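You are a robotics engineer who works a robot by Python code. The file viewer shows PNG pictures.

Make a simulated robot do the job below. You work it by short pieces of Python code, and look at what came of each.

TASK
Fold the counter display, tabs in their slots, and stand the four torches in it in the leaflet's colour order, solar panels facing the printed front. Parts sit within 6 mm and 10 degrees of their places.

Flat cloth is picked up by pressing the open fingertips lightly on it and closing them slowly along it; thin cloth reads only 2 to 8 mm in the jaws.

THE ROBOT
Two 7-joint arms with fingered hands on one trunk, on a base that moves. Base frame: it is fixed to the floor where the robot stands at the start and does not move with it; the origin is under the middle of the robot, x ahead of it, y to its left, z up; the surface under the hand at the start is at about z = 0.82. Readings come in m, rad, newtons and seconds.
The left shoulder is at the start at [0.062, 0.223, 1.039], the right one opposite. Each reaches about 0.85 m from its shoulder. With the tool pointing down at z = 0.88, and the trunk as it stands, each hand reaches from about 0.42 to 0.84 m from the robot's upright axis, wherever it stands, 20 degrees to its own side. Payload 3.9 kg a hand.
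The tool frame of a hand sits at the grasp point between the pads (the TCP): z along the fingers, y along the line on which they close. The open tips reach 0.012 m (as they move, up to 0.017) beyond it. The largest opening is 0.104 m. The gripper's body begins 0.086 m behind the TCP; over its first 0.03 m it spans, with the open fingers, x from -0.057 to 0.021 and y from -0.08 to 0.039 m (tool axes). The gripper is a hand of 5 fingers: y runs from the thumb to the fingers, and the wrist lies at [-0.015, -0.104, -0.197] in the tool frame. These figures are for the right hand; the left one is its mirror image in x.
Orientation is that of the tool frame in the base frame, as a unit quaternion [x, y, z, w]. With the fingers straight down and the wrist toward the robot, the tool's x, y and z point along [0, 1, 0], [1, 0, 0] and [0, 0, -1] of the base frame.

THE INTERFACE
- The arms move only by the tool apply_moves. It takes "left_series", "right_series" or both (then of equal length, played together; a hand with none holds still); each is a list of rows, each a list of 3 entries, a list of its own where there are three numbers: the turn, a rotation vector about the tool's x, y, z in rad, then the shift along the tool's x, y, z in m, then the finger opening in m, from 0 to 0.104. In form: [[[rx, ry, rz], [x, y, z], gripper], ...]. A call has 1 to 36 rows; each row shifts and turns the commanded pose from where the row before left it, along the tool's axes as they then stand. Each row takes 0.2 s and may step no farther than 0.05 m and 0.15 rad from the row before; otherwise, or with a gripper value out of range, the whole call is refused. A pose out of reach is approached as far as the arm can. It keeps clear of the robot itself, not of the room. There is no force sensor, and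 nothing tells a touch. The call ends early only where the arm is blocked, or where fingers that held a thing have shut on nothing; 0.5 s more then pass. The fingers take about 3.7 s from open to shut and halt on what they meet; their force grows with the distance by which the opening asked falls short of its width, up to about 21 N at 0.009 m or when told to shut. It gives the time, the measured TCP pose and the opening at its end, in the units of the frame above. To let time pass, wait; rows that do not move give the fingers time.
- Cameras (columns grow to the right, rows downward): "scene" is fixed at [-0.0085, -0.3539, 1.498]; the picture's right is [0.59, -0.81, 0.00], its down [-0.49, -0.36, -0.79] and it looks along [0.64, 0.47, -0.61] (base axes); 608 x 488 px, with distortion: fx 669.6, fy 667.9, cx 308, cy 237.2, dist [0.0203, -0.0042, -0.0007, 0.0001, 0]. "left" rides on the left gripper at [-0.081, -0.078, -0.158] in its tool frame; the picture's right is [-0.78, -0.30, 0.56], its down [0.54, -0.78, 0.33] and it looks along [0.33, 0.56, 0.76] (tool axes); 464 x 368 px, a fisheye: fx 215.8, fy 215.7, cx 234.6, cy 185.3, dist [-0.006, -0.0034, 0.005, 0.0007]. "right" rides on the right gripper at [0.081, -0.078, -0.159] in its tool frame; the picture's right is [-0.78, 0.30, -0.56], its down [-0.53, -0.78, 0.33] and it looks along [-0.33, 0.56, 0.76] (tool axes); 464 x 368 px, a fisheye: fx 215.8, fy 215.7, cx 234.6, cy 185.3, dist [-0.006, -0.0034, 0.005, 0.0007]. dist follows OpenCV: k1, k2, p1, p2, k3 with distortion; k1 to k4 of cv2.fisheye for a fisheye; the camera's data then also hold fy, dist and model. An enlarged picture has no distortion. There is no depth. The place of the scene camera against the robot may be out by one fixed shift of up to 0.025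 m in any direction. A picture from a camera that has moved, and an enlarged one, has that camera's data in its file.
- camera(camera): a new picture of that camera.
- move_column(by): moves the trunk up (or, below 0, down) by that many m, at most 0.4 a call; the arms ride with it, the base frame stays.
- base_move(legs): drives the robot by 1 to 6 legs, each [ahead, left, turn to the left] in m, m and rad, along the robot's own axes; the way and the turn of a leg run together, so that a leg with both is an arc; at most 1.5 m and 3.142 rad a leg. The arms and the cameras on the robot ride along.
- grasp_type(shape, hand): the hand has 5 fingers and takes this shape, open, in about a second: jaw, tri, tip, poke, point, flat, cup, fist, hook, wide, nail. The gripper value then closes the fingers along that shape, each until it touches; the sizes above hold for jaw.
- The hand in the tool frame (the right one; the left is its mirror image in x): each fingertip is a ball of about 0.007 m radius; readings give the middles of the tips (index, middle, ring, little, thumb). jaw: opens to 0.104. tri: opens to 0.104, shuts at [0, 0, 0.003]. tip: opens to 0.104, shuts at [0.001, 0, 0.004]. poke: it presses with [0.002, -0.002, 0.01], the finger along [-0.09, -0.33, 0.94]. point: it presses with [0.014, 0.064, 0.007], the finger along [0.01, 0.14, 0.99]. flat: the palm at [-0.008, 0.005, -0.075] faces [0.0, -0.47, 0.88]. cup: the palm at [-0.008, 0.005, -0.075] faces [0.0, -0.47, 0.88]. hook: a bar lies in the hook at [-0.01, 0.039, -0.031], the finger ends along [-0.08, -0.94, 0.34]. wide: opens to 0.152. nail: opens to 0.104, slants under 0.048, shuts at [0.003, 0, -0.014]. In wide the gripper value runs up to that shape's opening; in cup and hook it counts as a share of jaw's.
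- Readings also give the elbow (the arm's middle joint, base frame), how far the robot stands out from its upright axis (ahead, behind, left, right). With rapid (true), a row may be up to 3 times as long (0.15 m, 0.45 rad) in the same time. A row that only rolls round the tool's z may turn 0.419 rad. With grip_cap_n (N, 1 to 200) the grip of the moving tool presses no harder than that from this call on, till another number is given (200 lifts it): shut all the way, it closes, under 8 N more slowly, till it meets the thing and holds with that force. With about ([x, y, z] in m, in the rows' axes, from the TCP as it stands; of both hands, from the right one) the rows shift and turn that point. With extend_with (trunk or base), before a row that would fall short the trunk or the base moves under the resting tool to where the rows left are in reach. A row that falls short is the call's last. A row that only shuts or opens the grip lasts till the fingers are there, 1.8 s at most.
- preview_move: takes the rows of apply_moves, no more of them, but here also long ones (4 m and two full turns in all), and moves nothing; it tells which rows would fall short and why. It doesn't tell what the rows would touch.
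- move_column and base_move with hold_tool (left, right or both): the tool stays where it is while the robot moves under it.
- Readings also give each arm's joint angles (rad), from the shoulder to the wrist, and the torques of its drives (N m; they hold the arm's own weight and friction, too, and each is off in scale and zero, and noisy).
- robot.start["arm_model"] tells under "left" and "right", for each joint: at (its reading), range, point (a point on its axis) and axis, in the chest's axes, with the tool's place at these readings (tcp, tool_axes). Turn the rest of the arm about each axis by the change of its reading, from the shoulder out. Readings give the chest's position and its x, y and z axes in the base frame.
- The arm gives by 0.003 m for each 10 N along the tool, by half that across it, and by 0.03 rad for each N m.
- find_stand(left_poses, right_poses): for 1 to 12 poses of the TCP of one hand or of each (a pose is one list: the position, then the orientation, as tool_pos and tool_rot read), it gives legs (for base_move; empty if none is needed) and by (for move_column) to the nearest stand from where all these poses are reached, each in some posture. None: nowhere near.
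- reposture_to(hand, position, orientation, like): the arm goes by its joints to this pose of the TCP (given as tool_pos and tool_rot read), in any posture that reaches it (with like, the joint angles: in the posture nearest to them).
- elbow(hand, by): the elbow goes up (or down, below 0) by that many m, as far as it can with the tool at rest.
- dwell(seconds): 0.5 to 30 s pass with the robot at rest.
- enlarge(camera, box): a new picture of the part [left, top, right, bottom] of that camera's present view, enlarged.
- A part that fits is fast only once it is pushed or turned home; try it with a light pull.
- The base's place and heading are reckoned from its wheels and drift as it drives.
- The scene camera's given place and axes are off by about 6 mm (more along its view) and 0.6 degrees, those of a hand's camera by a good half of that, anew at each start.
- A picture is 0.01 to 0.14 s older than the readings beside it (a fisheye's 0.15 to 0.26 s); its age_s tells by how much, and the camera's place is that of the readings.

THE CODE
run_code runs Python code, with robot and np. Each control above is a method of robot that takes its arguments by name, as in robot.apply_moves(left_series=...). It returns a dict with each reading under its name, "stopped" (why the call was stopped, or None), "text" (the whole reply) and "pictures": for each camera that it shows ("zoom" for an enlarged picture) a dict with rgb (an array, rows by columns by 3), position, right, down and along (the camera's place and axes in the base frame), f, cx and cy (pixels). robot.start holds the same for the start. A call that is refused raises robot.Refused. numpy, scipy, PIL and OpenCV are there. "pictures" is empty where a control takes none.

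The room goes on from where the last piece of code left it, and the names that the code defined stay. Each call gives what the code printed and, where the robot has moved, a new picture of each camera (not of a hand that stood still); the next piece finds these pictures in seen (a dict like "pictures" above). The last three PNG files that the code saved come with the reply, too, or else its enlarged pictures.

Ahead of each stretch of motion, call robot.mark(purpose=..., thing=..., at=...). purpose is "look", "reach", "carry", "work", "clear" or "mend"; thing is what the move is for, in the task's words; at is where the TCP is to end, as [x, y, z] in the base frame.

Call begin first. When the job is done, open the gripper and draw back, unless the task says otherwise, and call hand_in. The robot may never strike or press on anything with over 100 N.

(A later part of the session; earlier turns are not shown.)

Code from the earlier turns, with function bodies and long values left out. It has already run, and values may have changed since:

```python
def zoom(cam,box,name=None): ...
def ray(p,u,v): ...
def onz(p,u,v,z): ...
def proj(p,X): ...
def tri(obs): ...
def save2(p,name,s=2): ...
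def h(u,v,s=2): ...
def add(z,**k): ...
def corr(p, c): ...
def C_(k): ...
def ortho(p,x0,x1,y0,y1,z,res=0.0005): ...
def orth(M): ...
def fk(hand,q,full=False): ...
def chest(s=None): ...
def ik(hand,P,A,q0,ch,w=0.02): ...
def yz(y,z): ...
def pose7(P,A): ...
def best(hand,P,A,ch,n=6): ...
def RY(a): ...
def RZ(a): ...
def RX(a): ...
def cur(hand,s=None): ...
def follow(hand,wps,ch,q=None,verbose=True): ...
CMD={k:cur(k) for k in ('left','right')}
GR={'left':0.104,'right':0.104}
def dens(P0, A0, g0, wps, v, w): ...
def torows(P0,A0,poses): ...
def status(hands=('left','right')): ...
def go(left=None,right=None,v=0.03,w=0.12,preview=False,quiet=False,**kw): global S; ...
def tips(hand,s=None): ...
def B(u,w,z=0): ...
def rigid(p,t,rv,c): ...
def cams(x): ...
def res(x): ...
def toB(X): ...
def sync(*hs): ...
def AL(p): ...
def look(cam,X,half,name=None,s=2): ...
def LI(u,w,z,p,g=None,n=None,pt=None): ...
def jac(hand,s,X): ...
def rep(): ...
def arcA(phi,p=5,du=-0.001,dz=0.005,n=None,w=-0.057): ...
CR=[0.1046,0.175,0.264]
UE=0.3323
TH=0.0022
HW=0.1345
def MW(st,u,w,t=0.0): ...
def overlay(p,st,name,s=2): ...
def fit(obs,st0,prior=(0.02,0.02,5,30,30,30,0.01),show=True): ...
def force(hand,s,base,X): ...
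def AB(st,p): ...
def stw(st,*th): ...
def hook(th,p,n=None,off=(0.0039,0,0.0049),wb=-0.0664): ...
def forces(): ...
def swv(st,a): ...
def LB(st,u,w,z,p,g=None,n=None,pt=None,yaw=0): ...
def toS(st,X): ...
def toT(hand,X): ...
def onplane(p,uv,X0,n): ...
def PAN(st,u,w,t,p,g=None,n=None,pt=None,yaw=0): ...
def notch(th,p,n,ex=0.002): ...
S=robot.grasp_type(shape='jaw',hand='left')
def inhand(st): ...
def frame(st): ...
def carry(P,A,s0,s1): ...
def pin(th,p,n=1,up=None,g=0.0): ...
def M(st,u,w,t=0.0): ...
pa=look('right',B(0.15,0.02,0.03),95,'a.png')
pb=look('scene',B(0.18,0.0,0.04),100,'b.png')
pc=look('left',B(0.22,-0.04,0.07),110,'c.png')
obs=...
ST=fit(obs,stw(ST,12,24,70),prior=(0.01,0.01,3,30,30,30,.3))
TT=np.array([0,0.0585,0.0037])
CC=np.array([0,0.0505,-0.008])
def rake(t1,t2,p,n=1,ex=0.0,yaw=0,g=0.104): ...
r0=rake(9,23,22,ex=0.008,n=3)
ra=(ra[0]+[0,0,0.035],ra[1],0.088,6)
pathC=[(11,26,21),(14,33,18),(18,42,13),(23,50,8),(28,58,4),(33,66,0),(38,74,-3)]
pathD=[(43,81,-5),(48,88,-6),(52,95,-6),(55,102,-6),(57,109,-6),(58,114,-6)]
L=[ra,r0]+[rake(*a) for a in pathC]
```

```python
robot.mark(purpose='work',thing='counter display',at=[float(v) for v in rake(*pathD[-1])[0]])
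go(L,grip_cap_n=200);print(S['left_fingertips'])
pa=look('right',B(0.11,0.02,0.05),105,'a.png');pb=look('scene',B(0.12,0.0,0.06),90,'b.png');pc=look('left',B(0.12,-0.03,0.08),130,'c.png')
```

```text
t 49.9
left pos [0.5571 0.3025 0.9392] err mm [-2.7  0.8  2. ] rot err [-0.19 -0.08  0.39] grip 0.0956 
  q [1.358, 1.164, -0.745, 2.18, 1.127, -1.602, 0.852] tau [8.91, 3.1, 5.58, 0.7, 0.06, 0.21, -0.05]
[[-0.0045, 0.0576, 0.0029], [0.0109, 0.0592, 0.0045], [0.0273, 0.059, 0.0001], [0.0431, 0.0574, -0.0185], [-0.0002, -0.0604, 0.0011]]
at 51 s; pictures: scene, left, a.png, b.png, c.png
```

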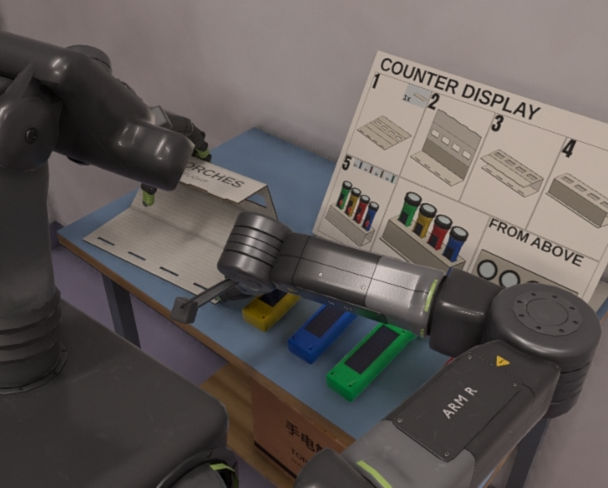

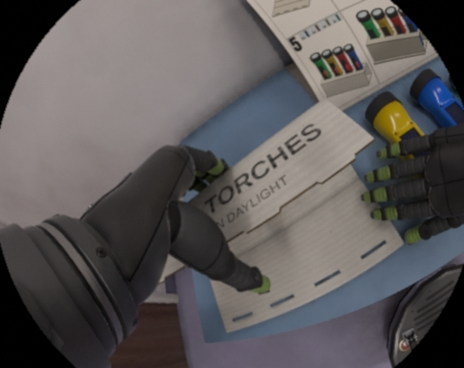

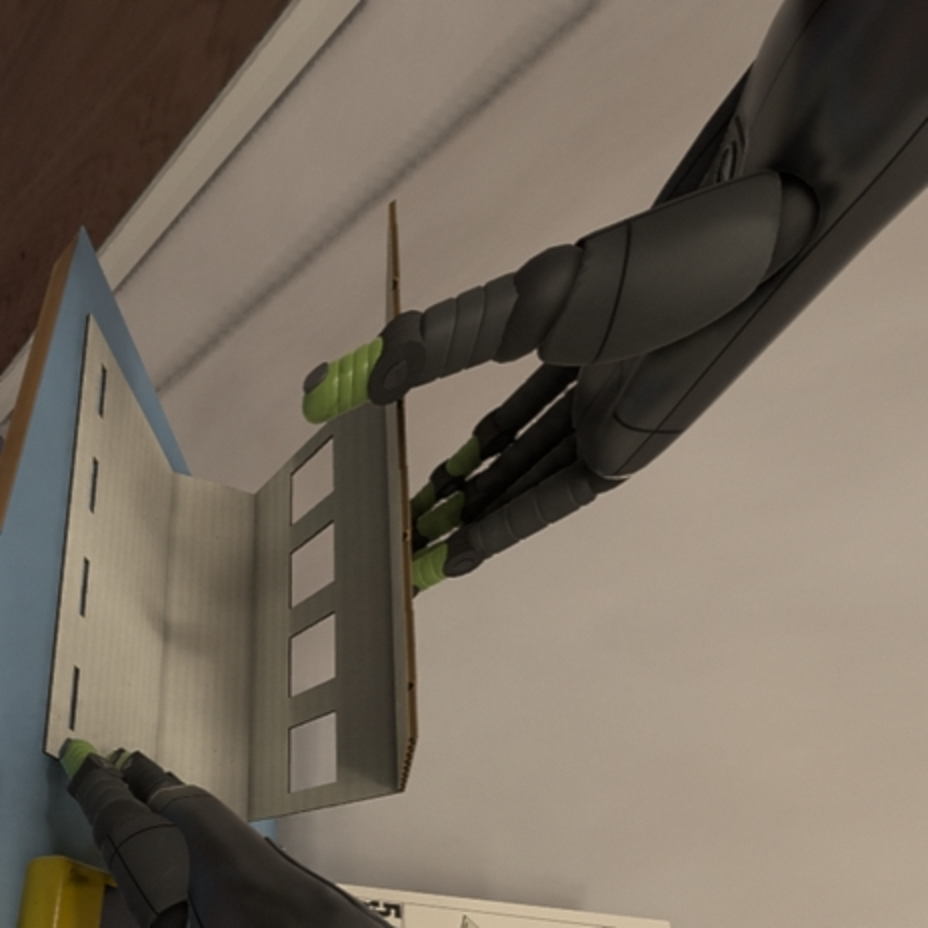

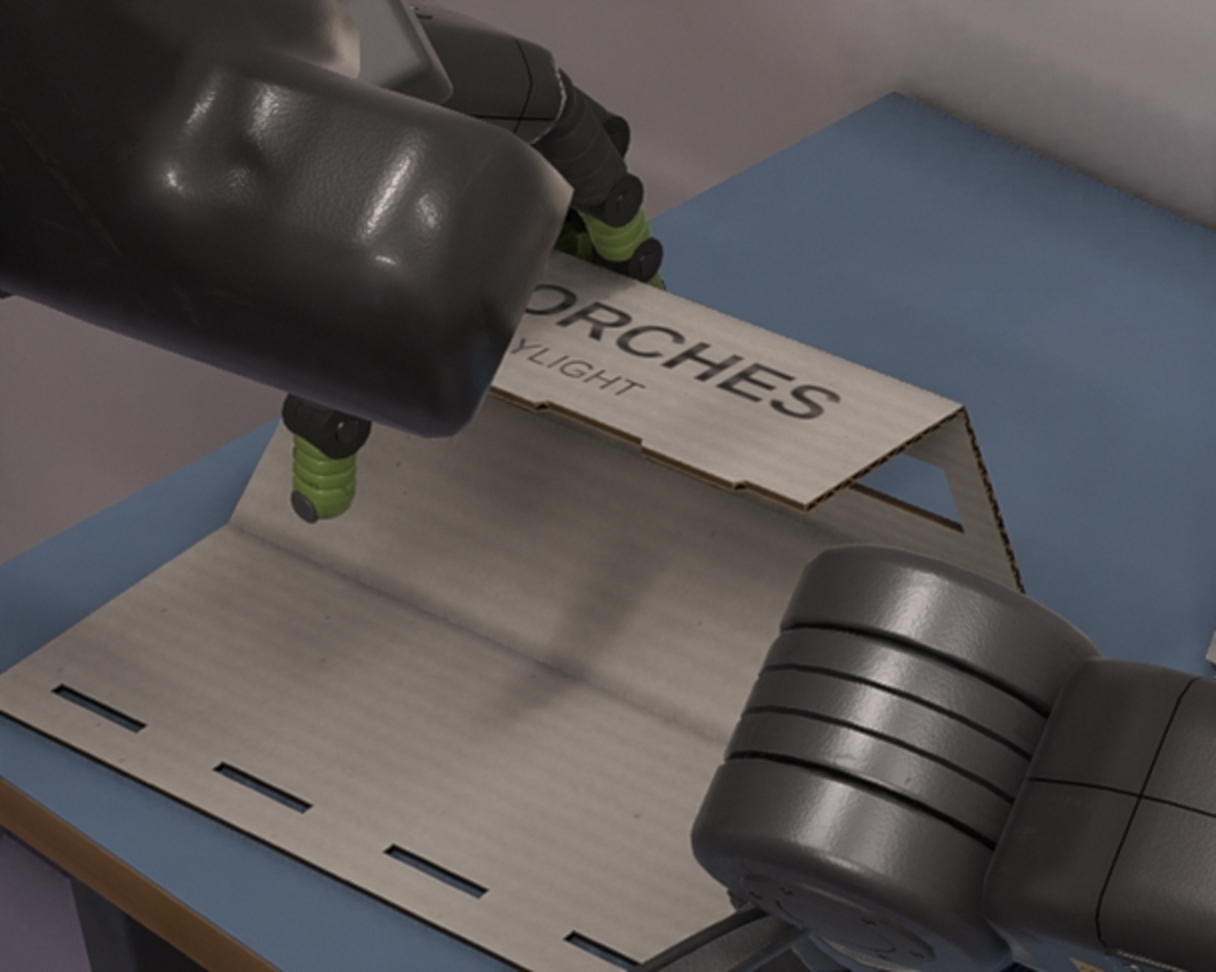

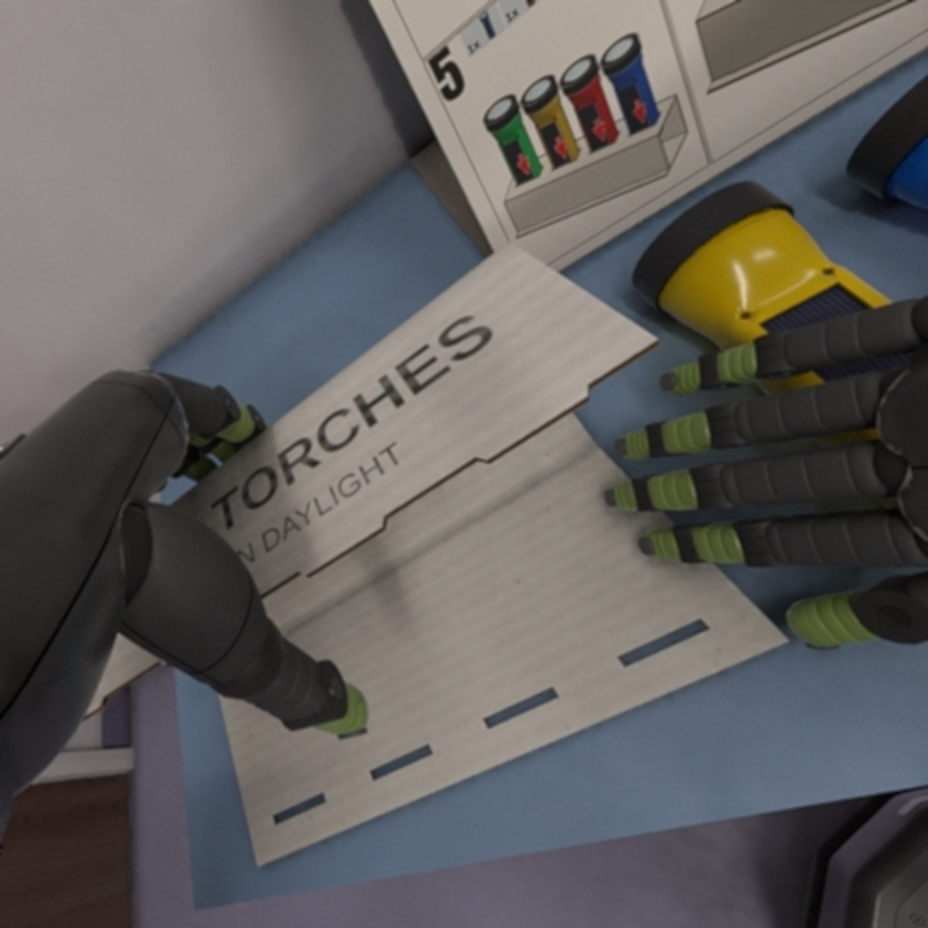

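```python
obs=[(pa,dict(cNL=(91,314),cNR=(46,751),cFL=(389,202),cFR=(411,741),h1NL=(290,475),h1FL=(333,434),h1FR=(333,492),h1NR=(290,527),h2NL=(289,551),h2FL=(334,520),h2FR=(334,582),h2NR=(289,608),h3NL=(288,636),h3FL=(335,613),h3FR=(336,679),h3NR=(288,698),h4NL=(288,727),h4FL=(336,711),h4FR=(337,782),h4NR=(288,794))),
(pb,dict(cFRo=(804,505),s1NL=(50,691),s1FR=(148,725),s2NL=(212,769),s2FR=(314,805),s3NL=(383,852),s3FR=(490,890),s4NL=(563,939))),
(pc,dict(cFRo=(658,340),cNL=(259,866),cNR=(788,642),s4FL=(616,658),s4NR=(711,628),s3FL=(483,719),s3NR=(559,698),s2FL=(370,770),s2NR=(432,754),s1FL=(273,815),s1NR=(326,803)))]
ST=fit(obs,stw(ST,38,74,63),prior=(0.01,0.01,3,30,30,30,.3))
def onpanel(st,X,u0):
    a=MW(st,u0,0,0);e=(MW(st,u0+0.001,0,0)-a)/0.001;n=(MW(st,u0,0,0.001)-a)/0.001;w=(MW(st,u0,0.001,0)-a)/0.001
    return (np.array(X)-a)@np.stack([e,w,n],1)+[u0,0,0]
print(onpanel(ST,tips('left')[:3],0.25),toS(ST,tips('right')),S['right_joint torques'])
```

```text
state [-0.0033  0.0014  6.2823 39.2284 68.7432 66.5635 -0.3104] +- [0.0007 0.0007 0.1083 0.7933 0.8355 0.5909 0.268 ] res mm [1.8 0.8 2.1 0.4 0.9 0.4 0.1 0.4 1.2 0.3 0.4 0.8 1.2 0.8 1.  0.5 0.7 0.4 0.5 0.8 0.2 0.3 0.2 0.1 0.1 0.3 0.3 0.3 1.1 0.7 0.7 0.5 0.4 0.2 0.6 0.7 0.5
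 0.4 0.7]
[[ 0.2522 -0.0115  0.0066]
 [ 0.25    0.0038  0.0083]
 [ 0.2541  0.0202  0.0099]] [[ 0.048  -0.126   0.006 ]
 [ 0.0722 -0.1267  0.0064]
 [ 0.0866 -0.1413  0.0184]
 [ 0.0918 -0.1666  0.0417]
 [-0.0005 -0.1418  0.0209]] [12.35, 0.63, 1.91, 1.1, 0.62, 0.36, -0.37]
at 51 s; pictures: none, as the robot has not moved
```

```python
def top(t1,t2,p,n=1,w=-0.008,uc=None,dz=0.0,yaw=0,g=0.104):
    st=stw(ST,t1,t2,66);rel=t1+t2+p-95
    r=PAN(st,(0.2535-0.0065*np.radians(rel)) if uc is None else uc,w,TH+0.0058,p,g,n=n,pt=TT,yaw=yaw)
    return (r[0]+[0,0,dz],)+r[1:]
print(CMD['left'][0],top(39.2,68.7,-3)[0],cur('left')[0])
pathD=[(42,78,-4),(45,85,-5),(48,91,-6),(50,97,-6),(52,103,-6),(54,108,-6),(56,112,-6),(58,114,-6)]
go([top(*a) for a in pathD]);print(S['left_fingertips'])
pa=look('right',B(0.04,-0.02,0.03),85,'a.png');pb=look('scene',B(0.05,0.0,0.04),75,'b.png');pc=look('left',B(0.04,-0.05,0.03),110,'c.png')
```

```text
[0.5598 0.3017 0.9372] [0.5569 0.299  0.9414] [0.5571 0.3025 0.9392]
t 54.8
left pos [0.4886 0.2953 0.8949] err mm [0.3 0.7 0.5] rot err [-0.11 -0.09  0.03] grip 0.0953 
  q [1.171, 1.398, -0.737, 2.505, 1.037, -1.463, 1.101] tau [4.33, 6.12, 4.61, 0.68, 0.11, -0.11, -0.03]
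[[-0.0057, 0.0535, 0.0039], [0.0109, 0.0592, 0.0045], [0.0273, 0.059, 0.0001], [0.0431, 0.0574, -0.0185], [-0.0002, -0.0604, 0.0011]]
at 56 s; pictures: scene, left, a.png, b.png, c.png
```

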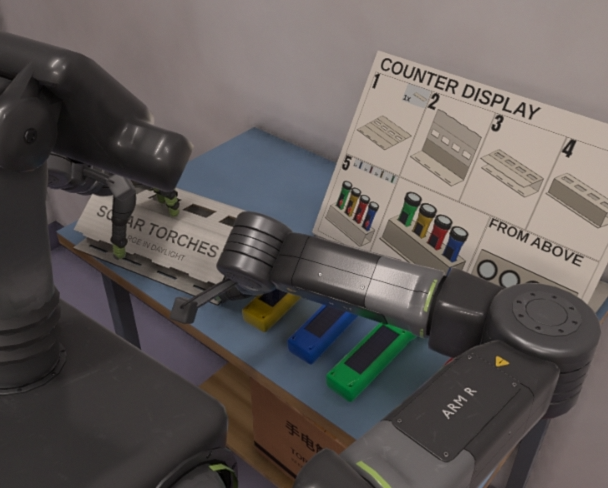

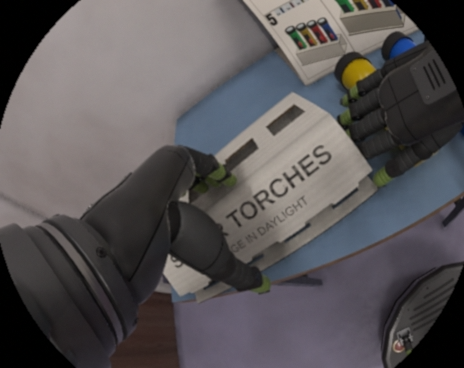

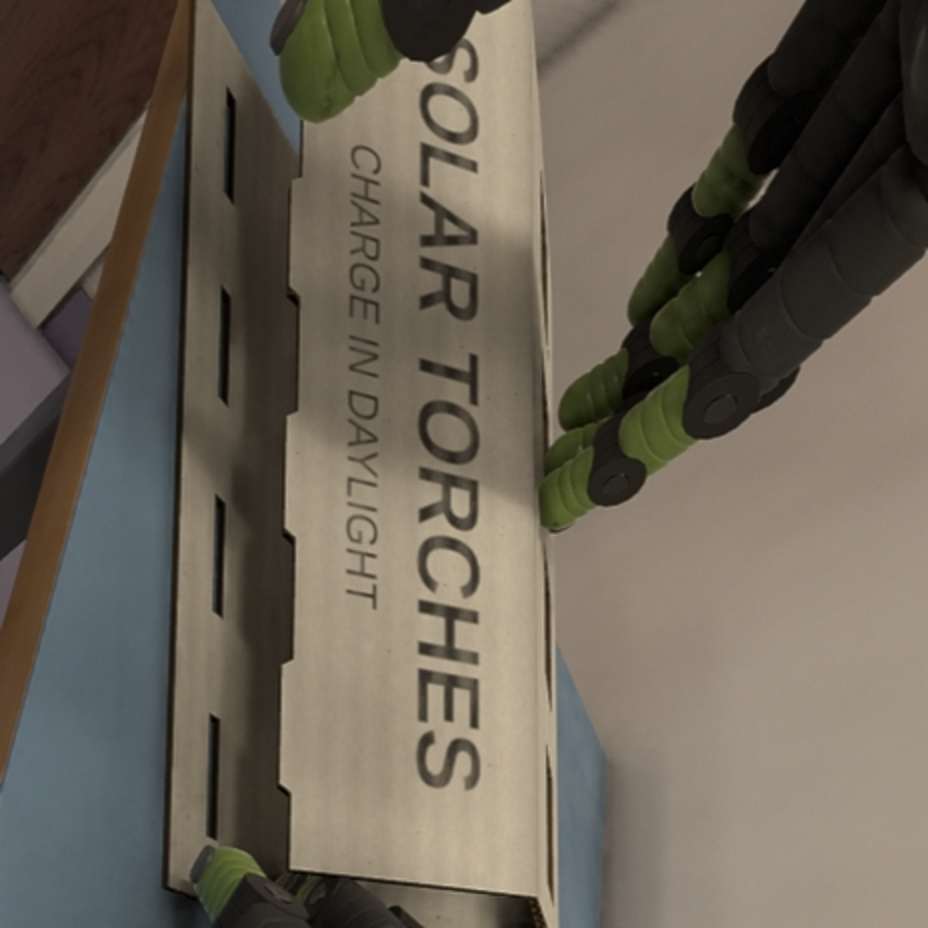

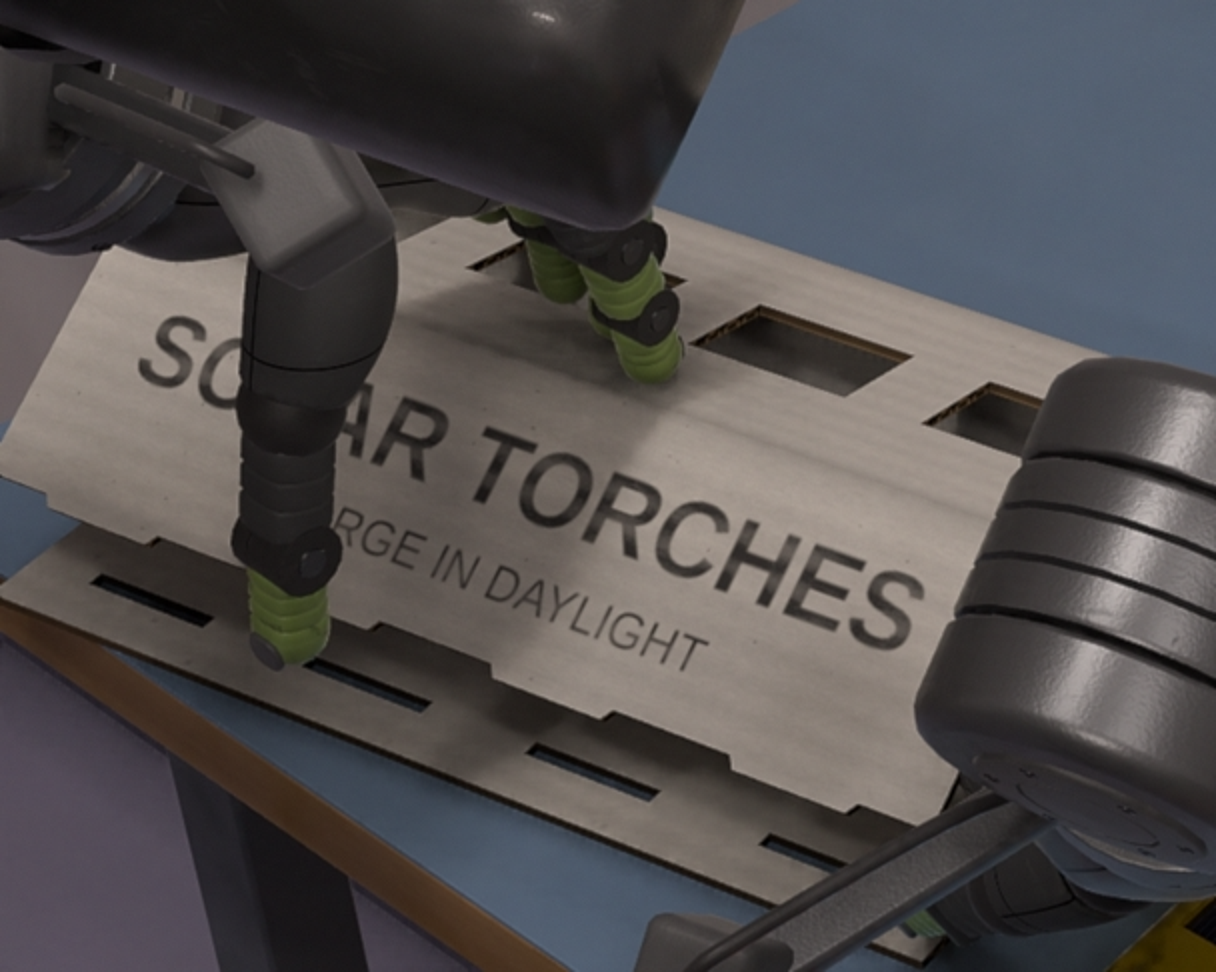

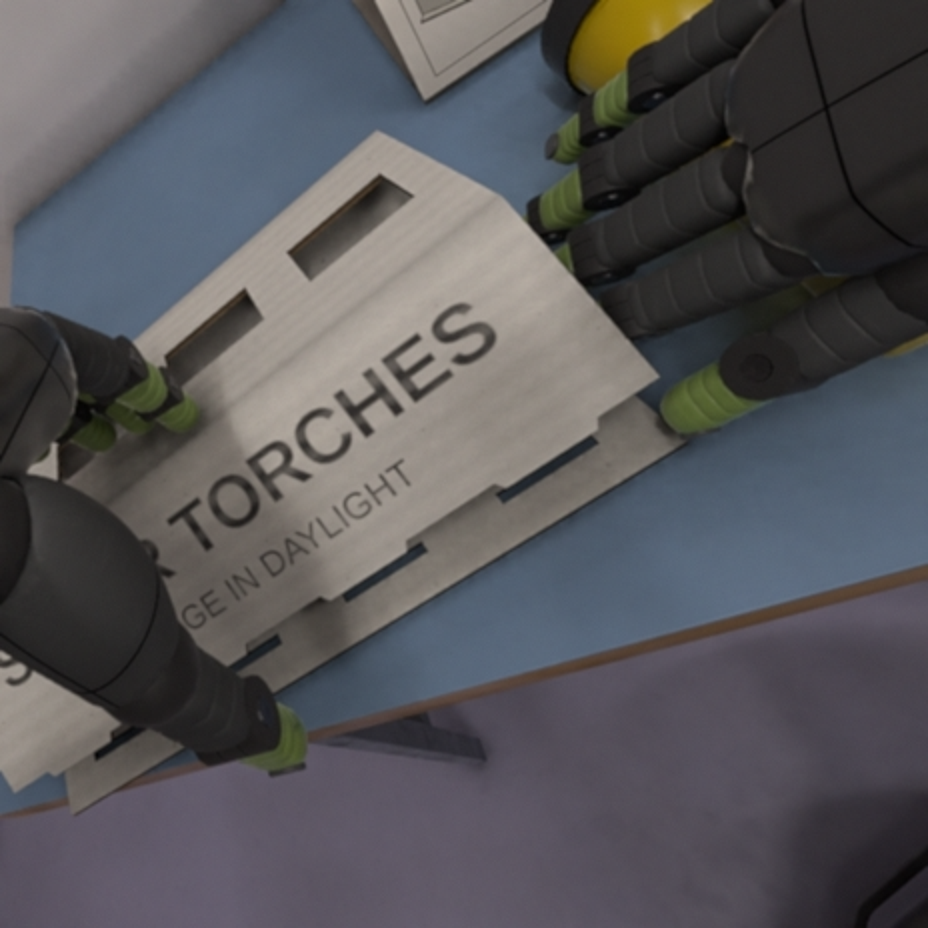

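```python
obs=[(pa,dict(cNR=(168,886),cFRo=(289,868),s1NL=(227,86),s1FR=(233,205),s2NL=(221,284),s2FR=(228,407),s3NL=(215,493),s3FR=(222,617),s4NL=(209,714),s4FR=(217,840))),
(pb,dict(h3FLo=(688,344),h3NLo=(761,303),h3NRo=(916,356),h3FRo=(844,397),h4FLo=(920,423),h4NLo=(990,380),h2FLo=(466,268),s1NL=(89,582),s1FR=(216,619),s2FR=(434,703),s3NL=(525,752),s3FR=(662,792),s4NL=(759,843))),
(pc,dict(cFRo=(660,376),cFLo=(16,793),cNL=(74,815),h4NLo=(287,253),h4NRo=(381,173),h4FRo=(415,196),h4FLo=(310,282),h3NRo=(246,287),h3FRo=(264,317),s4NL=(502,504),s4NR=(600,443),s3NR=(428,551)))]
ST=fit(obs,stw(ST,50,114,65),prior=(0.01,0.01,5,30,30,30,.3))
print(onpanel(ST,tips('left')[:3],0.25),toS(ST,tips('right')),S['right_joint torques'],'tab',toS(ST,MW(ST,UE+0.003,0,TH/2)),S['chest position'])
```

```text
state [ -0.0144  -0.0049  11.4016  46.9186 121.081   46.2163   0.0866] +- [0.0007 0.0007 0.1139 0.5735 0.6534 0.9237 0.2364] res mm [0.3 0.6 0.3 0.1 0.1 0.1 0.2 0.4 0.5 0.3 0.1 0.4 0.5 0.1 0.4 0.2 0.1 0.4 0.3 0.2 0.1 0.4 0.2 0.3 0.7 0.3 0.2 0.2 0.2 0.3 0.4 0.8 0.5 0.  0.4]
[[ 0.2519 -0.0151  0.01  ]
 [ 0.2449  0.0009  0.0114]
 [ 0.245   0.0173  0.0158]] [[ 0.0483 -0.1258  0.0059]
 [ 0.0735 -0.1298  0.0063]
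 [ 0.0854 -0.1444  0.0182]
 [ 0.0884 -0.1701  0.0414]
 [-0.0014 -0.1375  0.0207]] [12.57, 0.4, 1.77, 0.65, 0.48, 0.41, -0.19] tab [0.0066 0.     0.0287] [0.099, 0.0084, 1.0465]
at 56 s; pictures: none, as the robot has not moved
```

```python
X=MW(ST,UE,-HW)
pd=look('right',X,30,'a.png');pe=look('left',X,35,'b.png');pf=look('scene',X,25,'c.png')
print(toS(ST,tri([(pa,*h(289,868)),(pc,*h(660,376))])[0]),S['t'])
```

```text
[ 0.0082 -0.134   0.0307] 54.8
at 58 s; pictures: a.png, b.png, c.png
```

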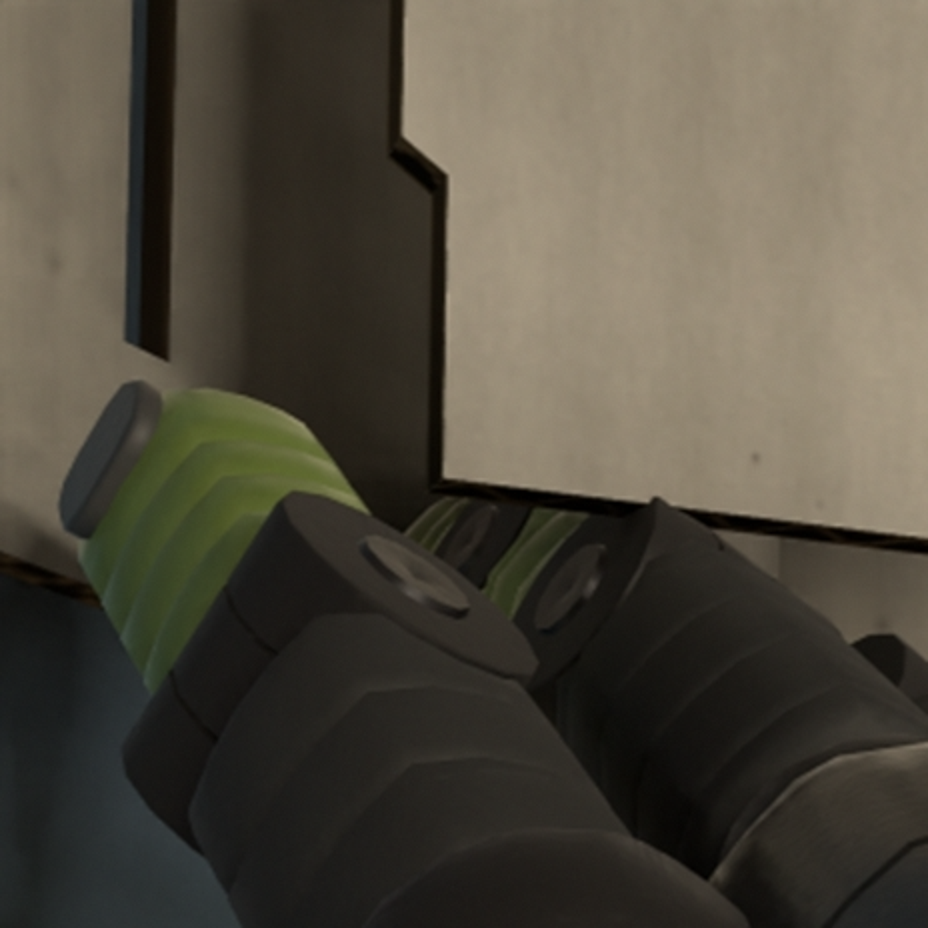

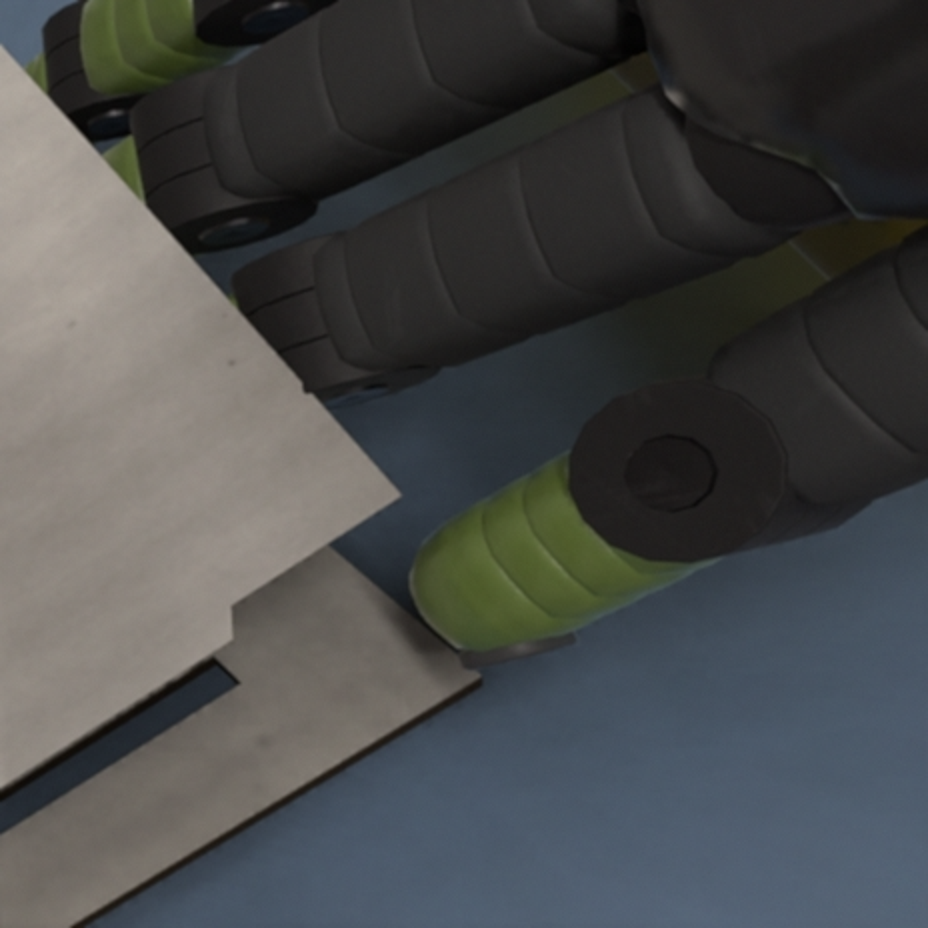

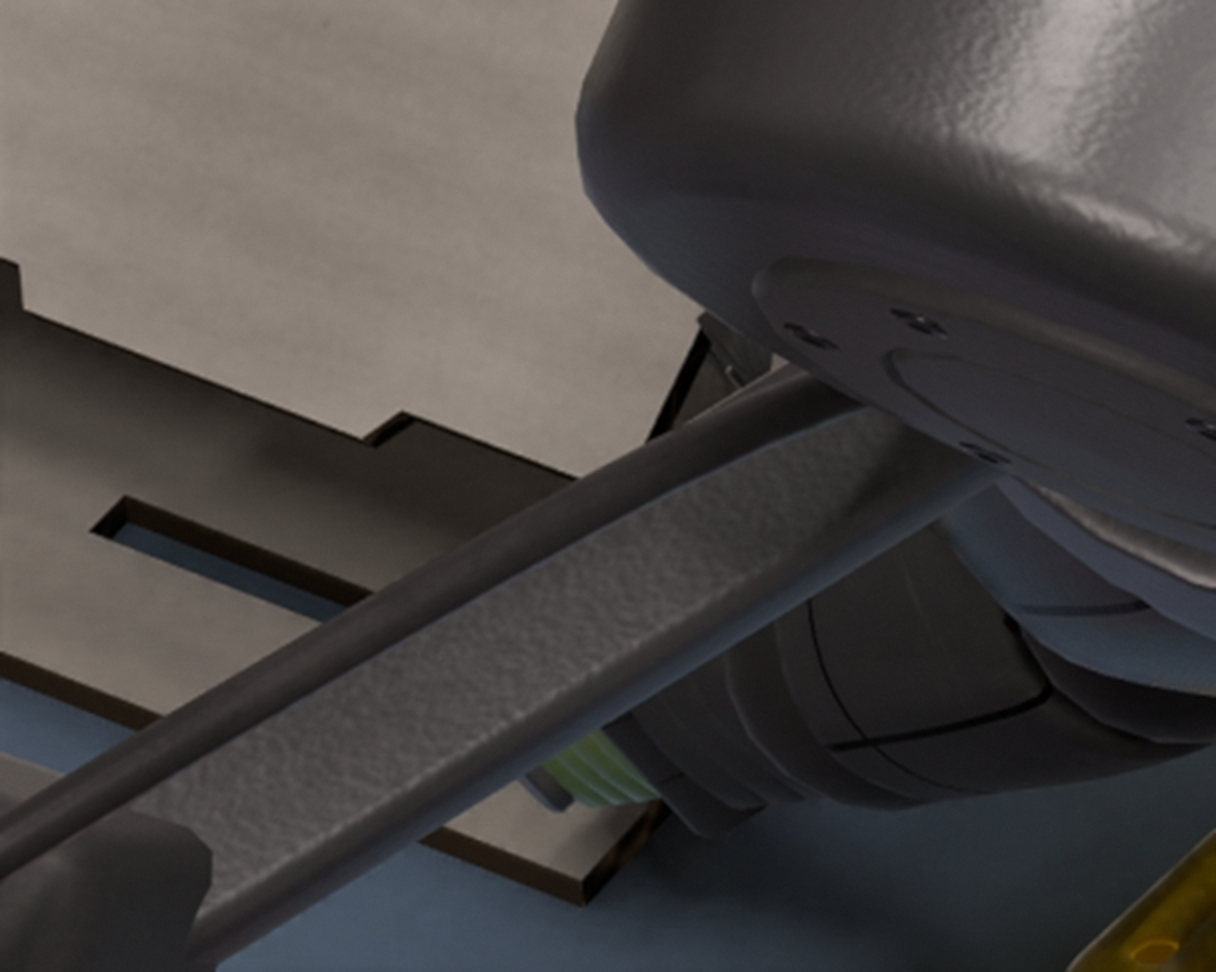

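```python
PR=CMD['right'][0].copy();out=frame(ST)[0]@np.array([0,-1.,0])
robot.mark(purpose='clear',thing='counter display',at=[float(v) for v in PR+out*0.04+[0,0,0.04]])
go(None,[(PR+[0,0,0.012],None,None,2),(PR+out*0.012+[0,0,0.015],None,None,2),(PR+out*0.04+[0,0,0.04],None,None,2)])
print(S['left_fingertips'],S['left_joint torques'])
pa=look('right',B(0.03,-0.04,0.03),85,'a.png');pb=look('scene',B(0.04,0.0,0.04),80,'b.png');pc=look('left',B(0.04,-0.05,0.03),110,'c.png')
```

```text
t 59.9
right pos [0.5123 0.0389 0.8548] err mm [ 0.3 -1.   0.2] rot err [-0.   -0.05  0.12] grip 0.0959 
  q [1.796, 0.344, -1.532, 2.058, -2.049, 1.347, -2.646] tau [17.61, -0.34, 4.95, 0.33, -1.0, -0.32, -0.05]
[[-0.0057, 0.051, 0.0051], [0.0109, 0.0592, 0.0045], [0.0273, 0.059, 0.0001], [0.0431, 0.0574, -0.0185], [-0.0002, -0.0604, 0.0011]] [5.27, 6.32, 5.64, -0.08, -0.49, 0.22, -0.05]
at 61 s; pictures: scene, right, a.png, b.png, c.png
```

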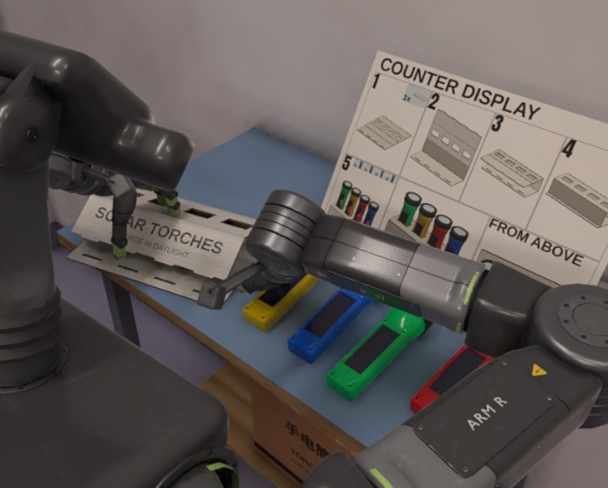

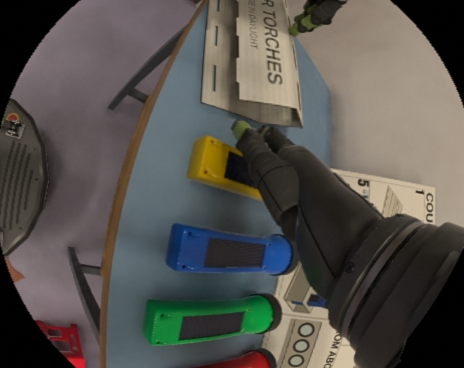

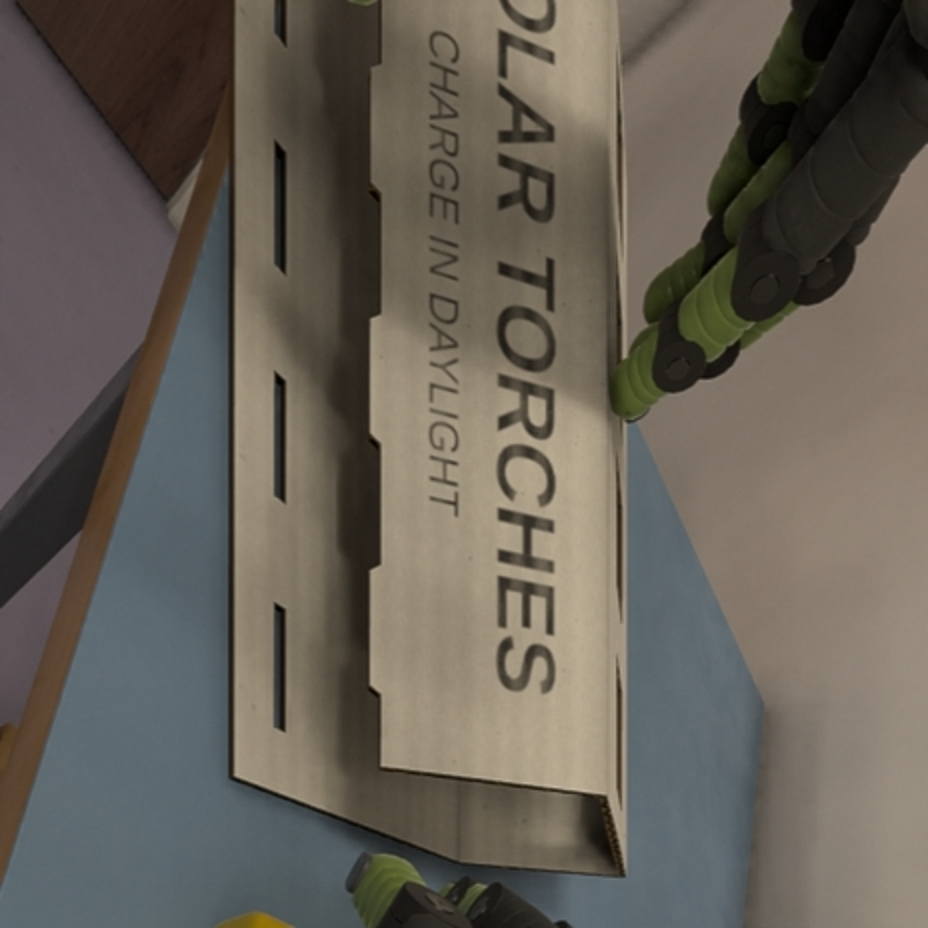

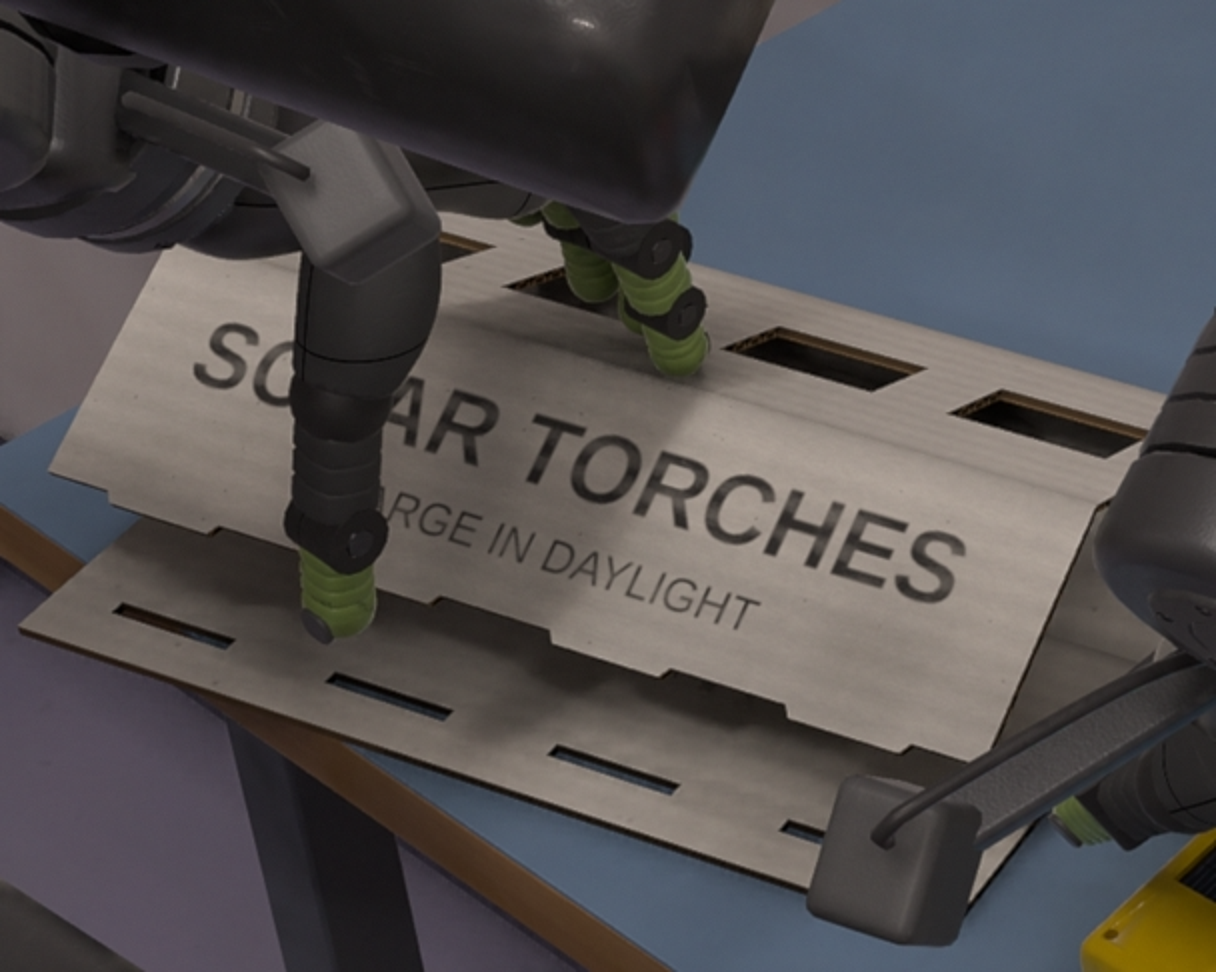

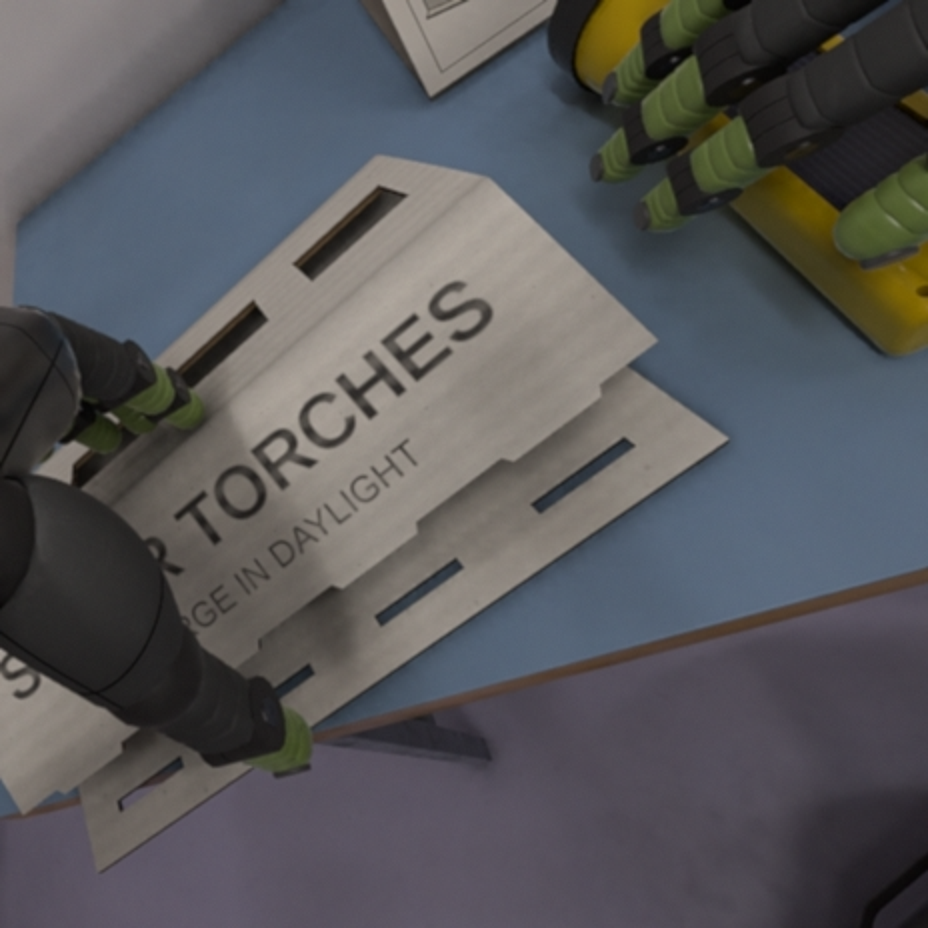

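```python
obs=[(pa,dict(cNR=(233,774),cFRo=(381,767),s2NL=(274,139),s2FR=(286,277),s3NL=(274,370),s3FR=(286,504),s4NL=(274,602),s4FR=(286,733),k1R=(459,860))),
(pb,dict(cFLo=(47,470),cNL=(19,626),h3FLo=(721,348),h3NLo=(778,325),h3NRo=(927,368),h3FRo=(871,393),h4FLo=(946,413),h4NLo=(1001,389),h4FRo=(1103,459),h2FLo=(503,287),s1NL=(110,612),s1FR=(238,639),s2NL=(324,681),s2FR=(456,711),s3NL=(546,754),s3FR=(682,785),s4NL=(778,830))),
(pc,dict(cFRo=(658,341),cFLo=(24,815),cNL=(99,873),cNR=(729,438),h4NLo=(292,263),h4NRo=(381,184),h4FRo=(408,193),h4FLo=(310,282),h3NRo=(255,299),h3FRo=(269,319),s4NL=(538,515),s4NR=(636,446),s3NR=(465,568),s3NL=(379,627),s1NL=(120,812)))]
ST=fit(obs,stw(ST,35,125,55),prior=(0.02,0.02,5,30,30,30,.3))
print(onpanel(ST,tips('left')[:3],0.25),toS(ST,tips('right')),'tab',toS(ST,MW(ST,UE+0.003,0,TH/2)))
pd=look('right',B(0.03,-0.04,0.03),85);overlay(pd,ST,'a.png');pe=look('scene',tips('left')[0],20,'b.png')
```

```text
state [ -0.0263  -0.0141  15.2202  31.229  127.8014  51.3049   0.0331] +- [0.0006 0.0007 0.0988 0.6396 0.5726 0.6572 0.2228] res mm [0.6 0.2 0.3 0.3 0.1 0.3 0.1 0.5 0.5 0.6 0.3 0.6 0.2 0.1 0.2 0.3 0.1 0.2 0.6 0.6 0.1 0.2 0.4 0.2 0.3 0.  0.5 0.6 0.5 0.2 0.3 0.9 0.5 0.8 0.7 0.5 0.6
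 0.1 0.2 0.6 0.1]
[[ 0.2588 -0.0145  0.0088]
 [ 0.2495  0.0007  0.0139]
 [ 0.2492  0.017   0.0186]] [[ 0.052  -0.1674  0.0351]
 [ 0.0774 -0.1736  0.0371]
 [ 0.0875 -0.1884  0.0502]
 [ 0.0891 -0.2135  0.0743]
 [ 0.0015 -0.1752  0.054 ]] tab [0.0201 0.     0.0313]
at 63 s; pictures: a.png, b.png
```

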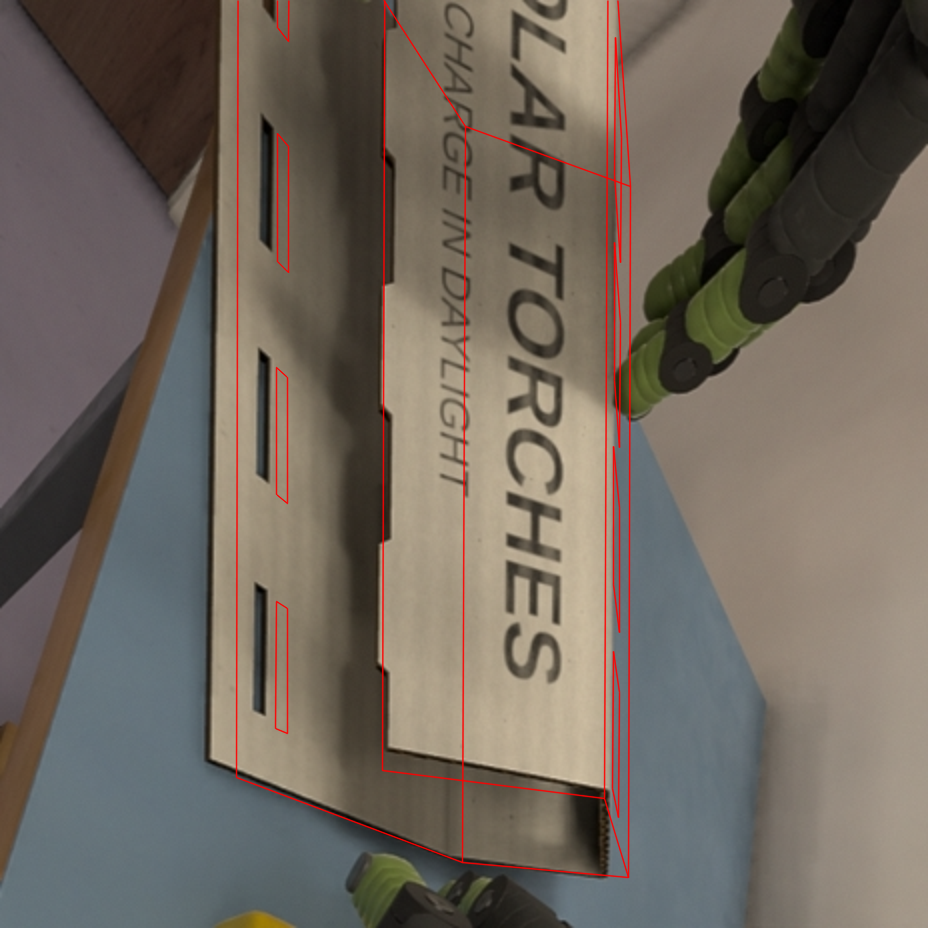

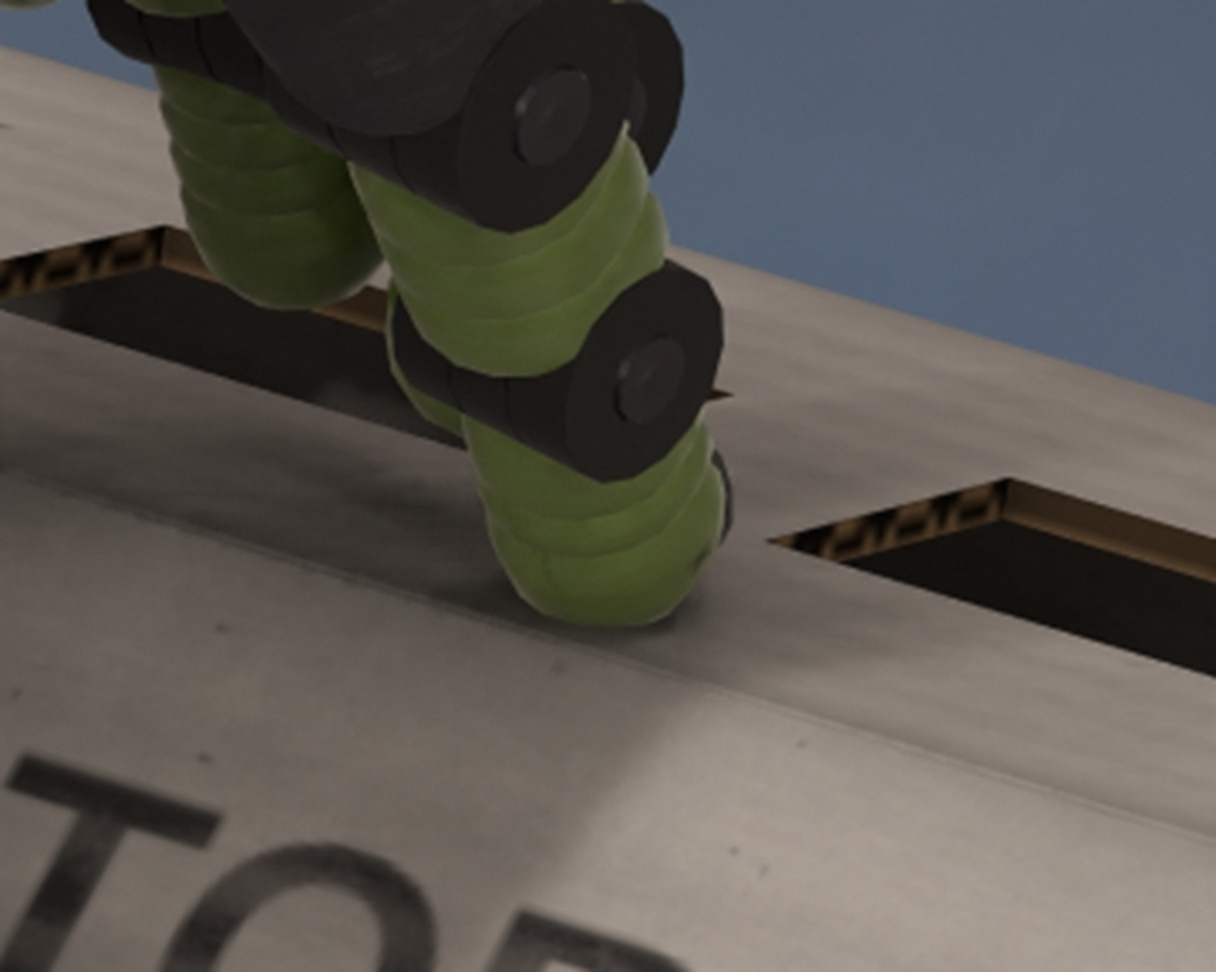

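```python
STp=np.array([-0.033,-0.016,16.3,20,130,52,0])
c2=MW(STp,CR[1],0);Rb=frame(STp)[0];P0,A0=CMD['left'];T0=P0+A0@TT
L=[]
for a,dp in [(6,1),(16,3),(28,5),(40,7),(52,9),(64,10),(74,10),(82,10)]:
    Rr=Rb@RY(a)@Rb.T;A=Rb@RY(dp)@Rb.T@A0
    L.append((c2+Rr@(T0-c2)-A@TT,A,0.1,1))
robot.mark(purpose='mend',thing='counter display',at=[float(v) for v in L[-1][0]])
go(L);print(S['left_fingertips'])
pa=look('right',B(0.08,-0.02,0.06),110,'a.png');pb=look('scene',B(0.08,0.0,0.05),95,'b.png');pc=look('left',B(0.07,-0.03,0.05),125,'c.png')
```

```text
t 65.7
left pos [0.5924 0.3193 0.9272] err mm [-1.1 -0.9  1.1] rot err [-0.01  0.18  0.02] grip 0.0976 
  q [1.396, 1.079, -0.784, 1.955, 1.159, -1.646, 0.763] tau [11.12, 3.18, 7.03, 0.79, -0.54, 0.41, 0.06]
[[-0.0061, 0.0525, 0.0057], [0.0115, 0.057, 0.0042], [0.0284, 0.0575, 0.0002], [0.0431, 0.0555, -0.0176], [0.0004, -0.0575, 0.0026]]
at 66 s; pictures: scene, left, a.png, b.png, c.png
```

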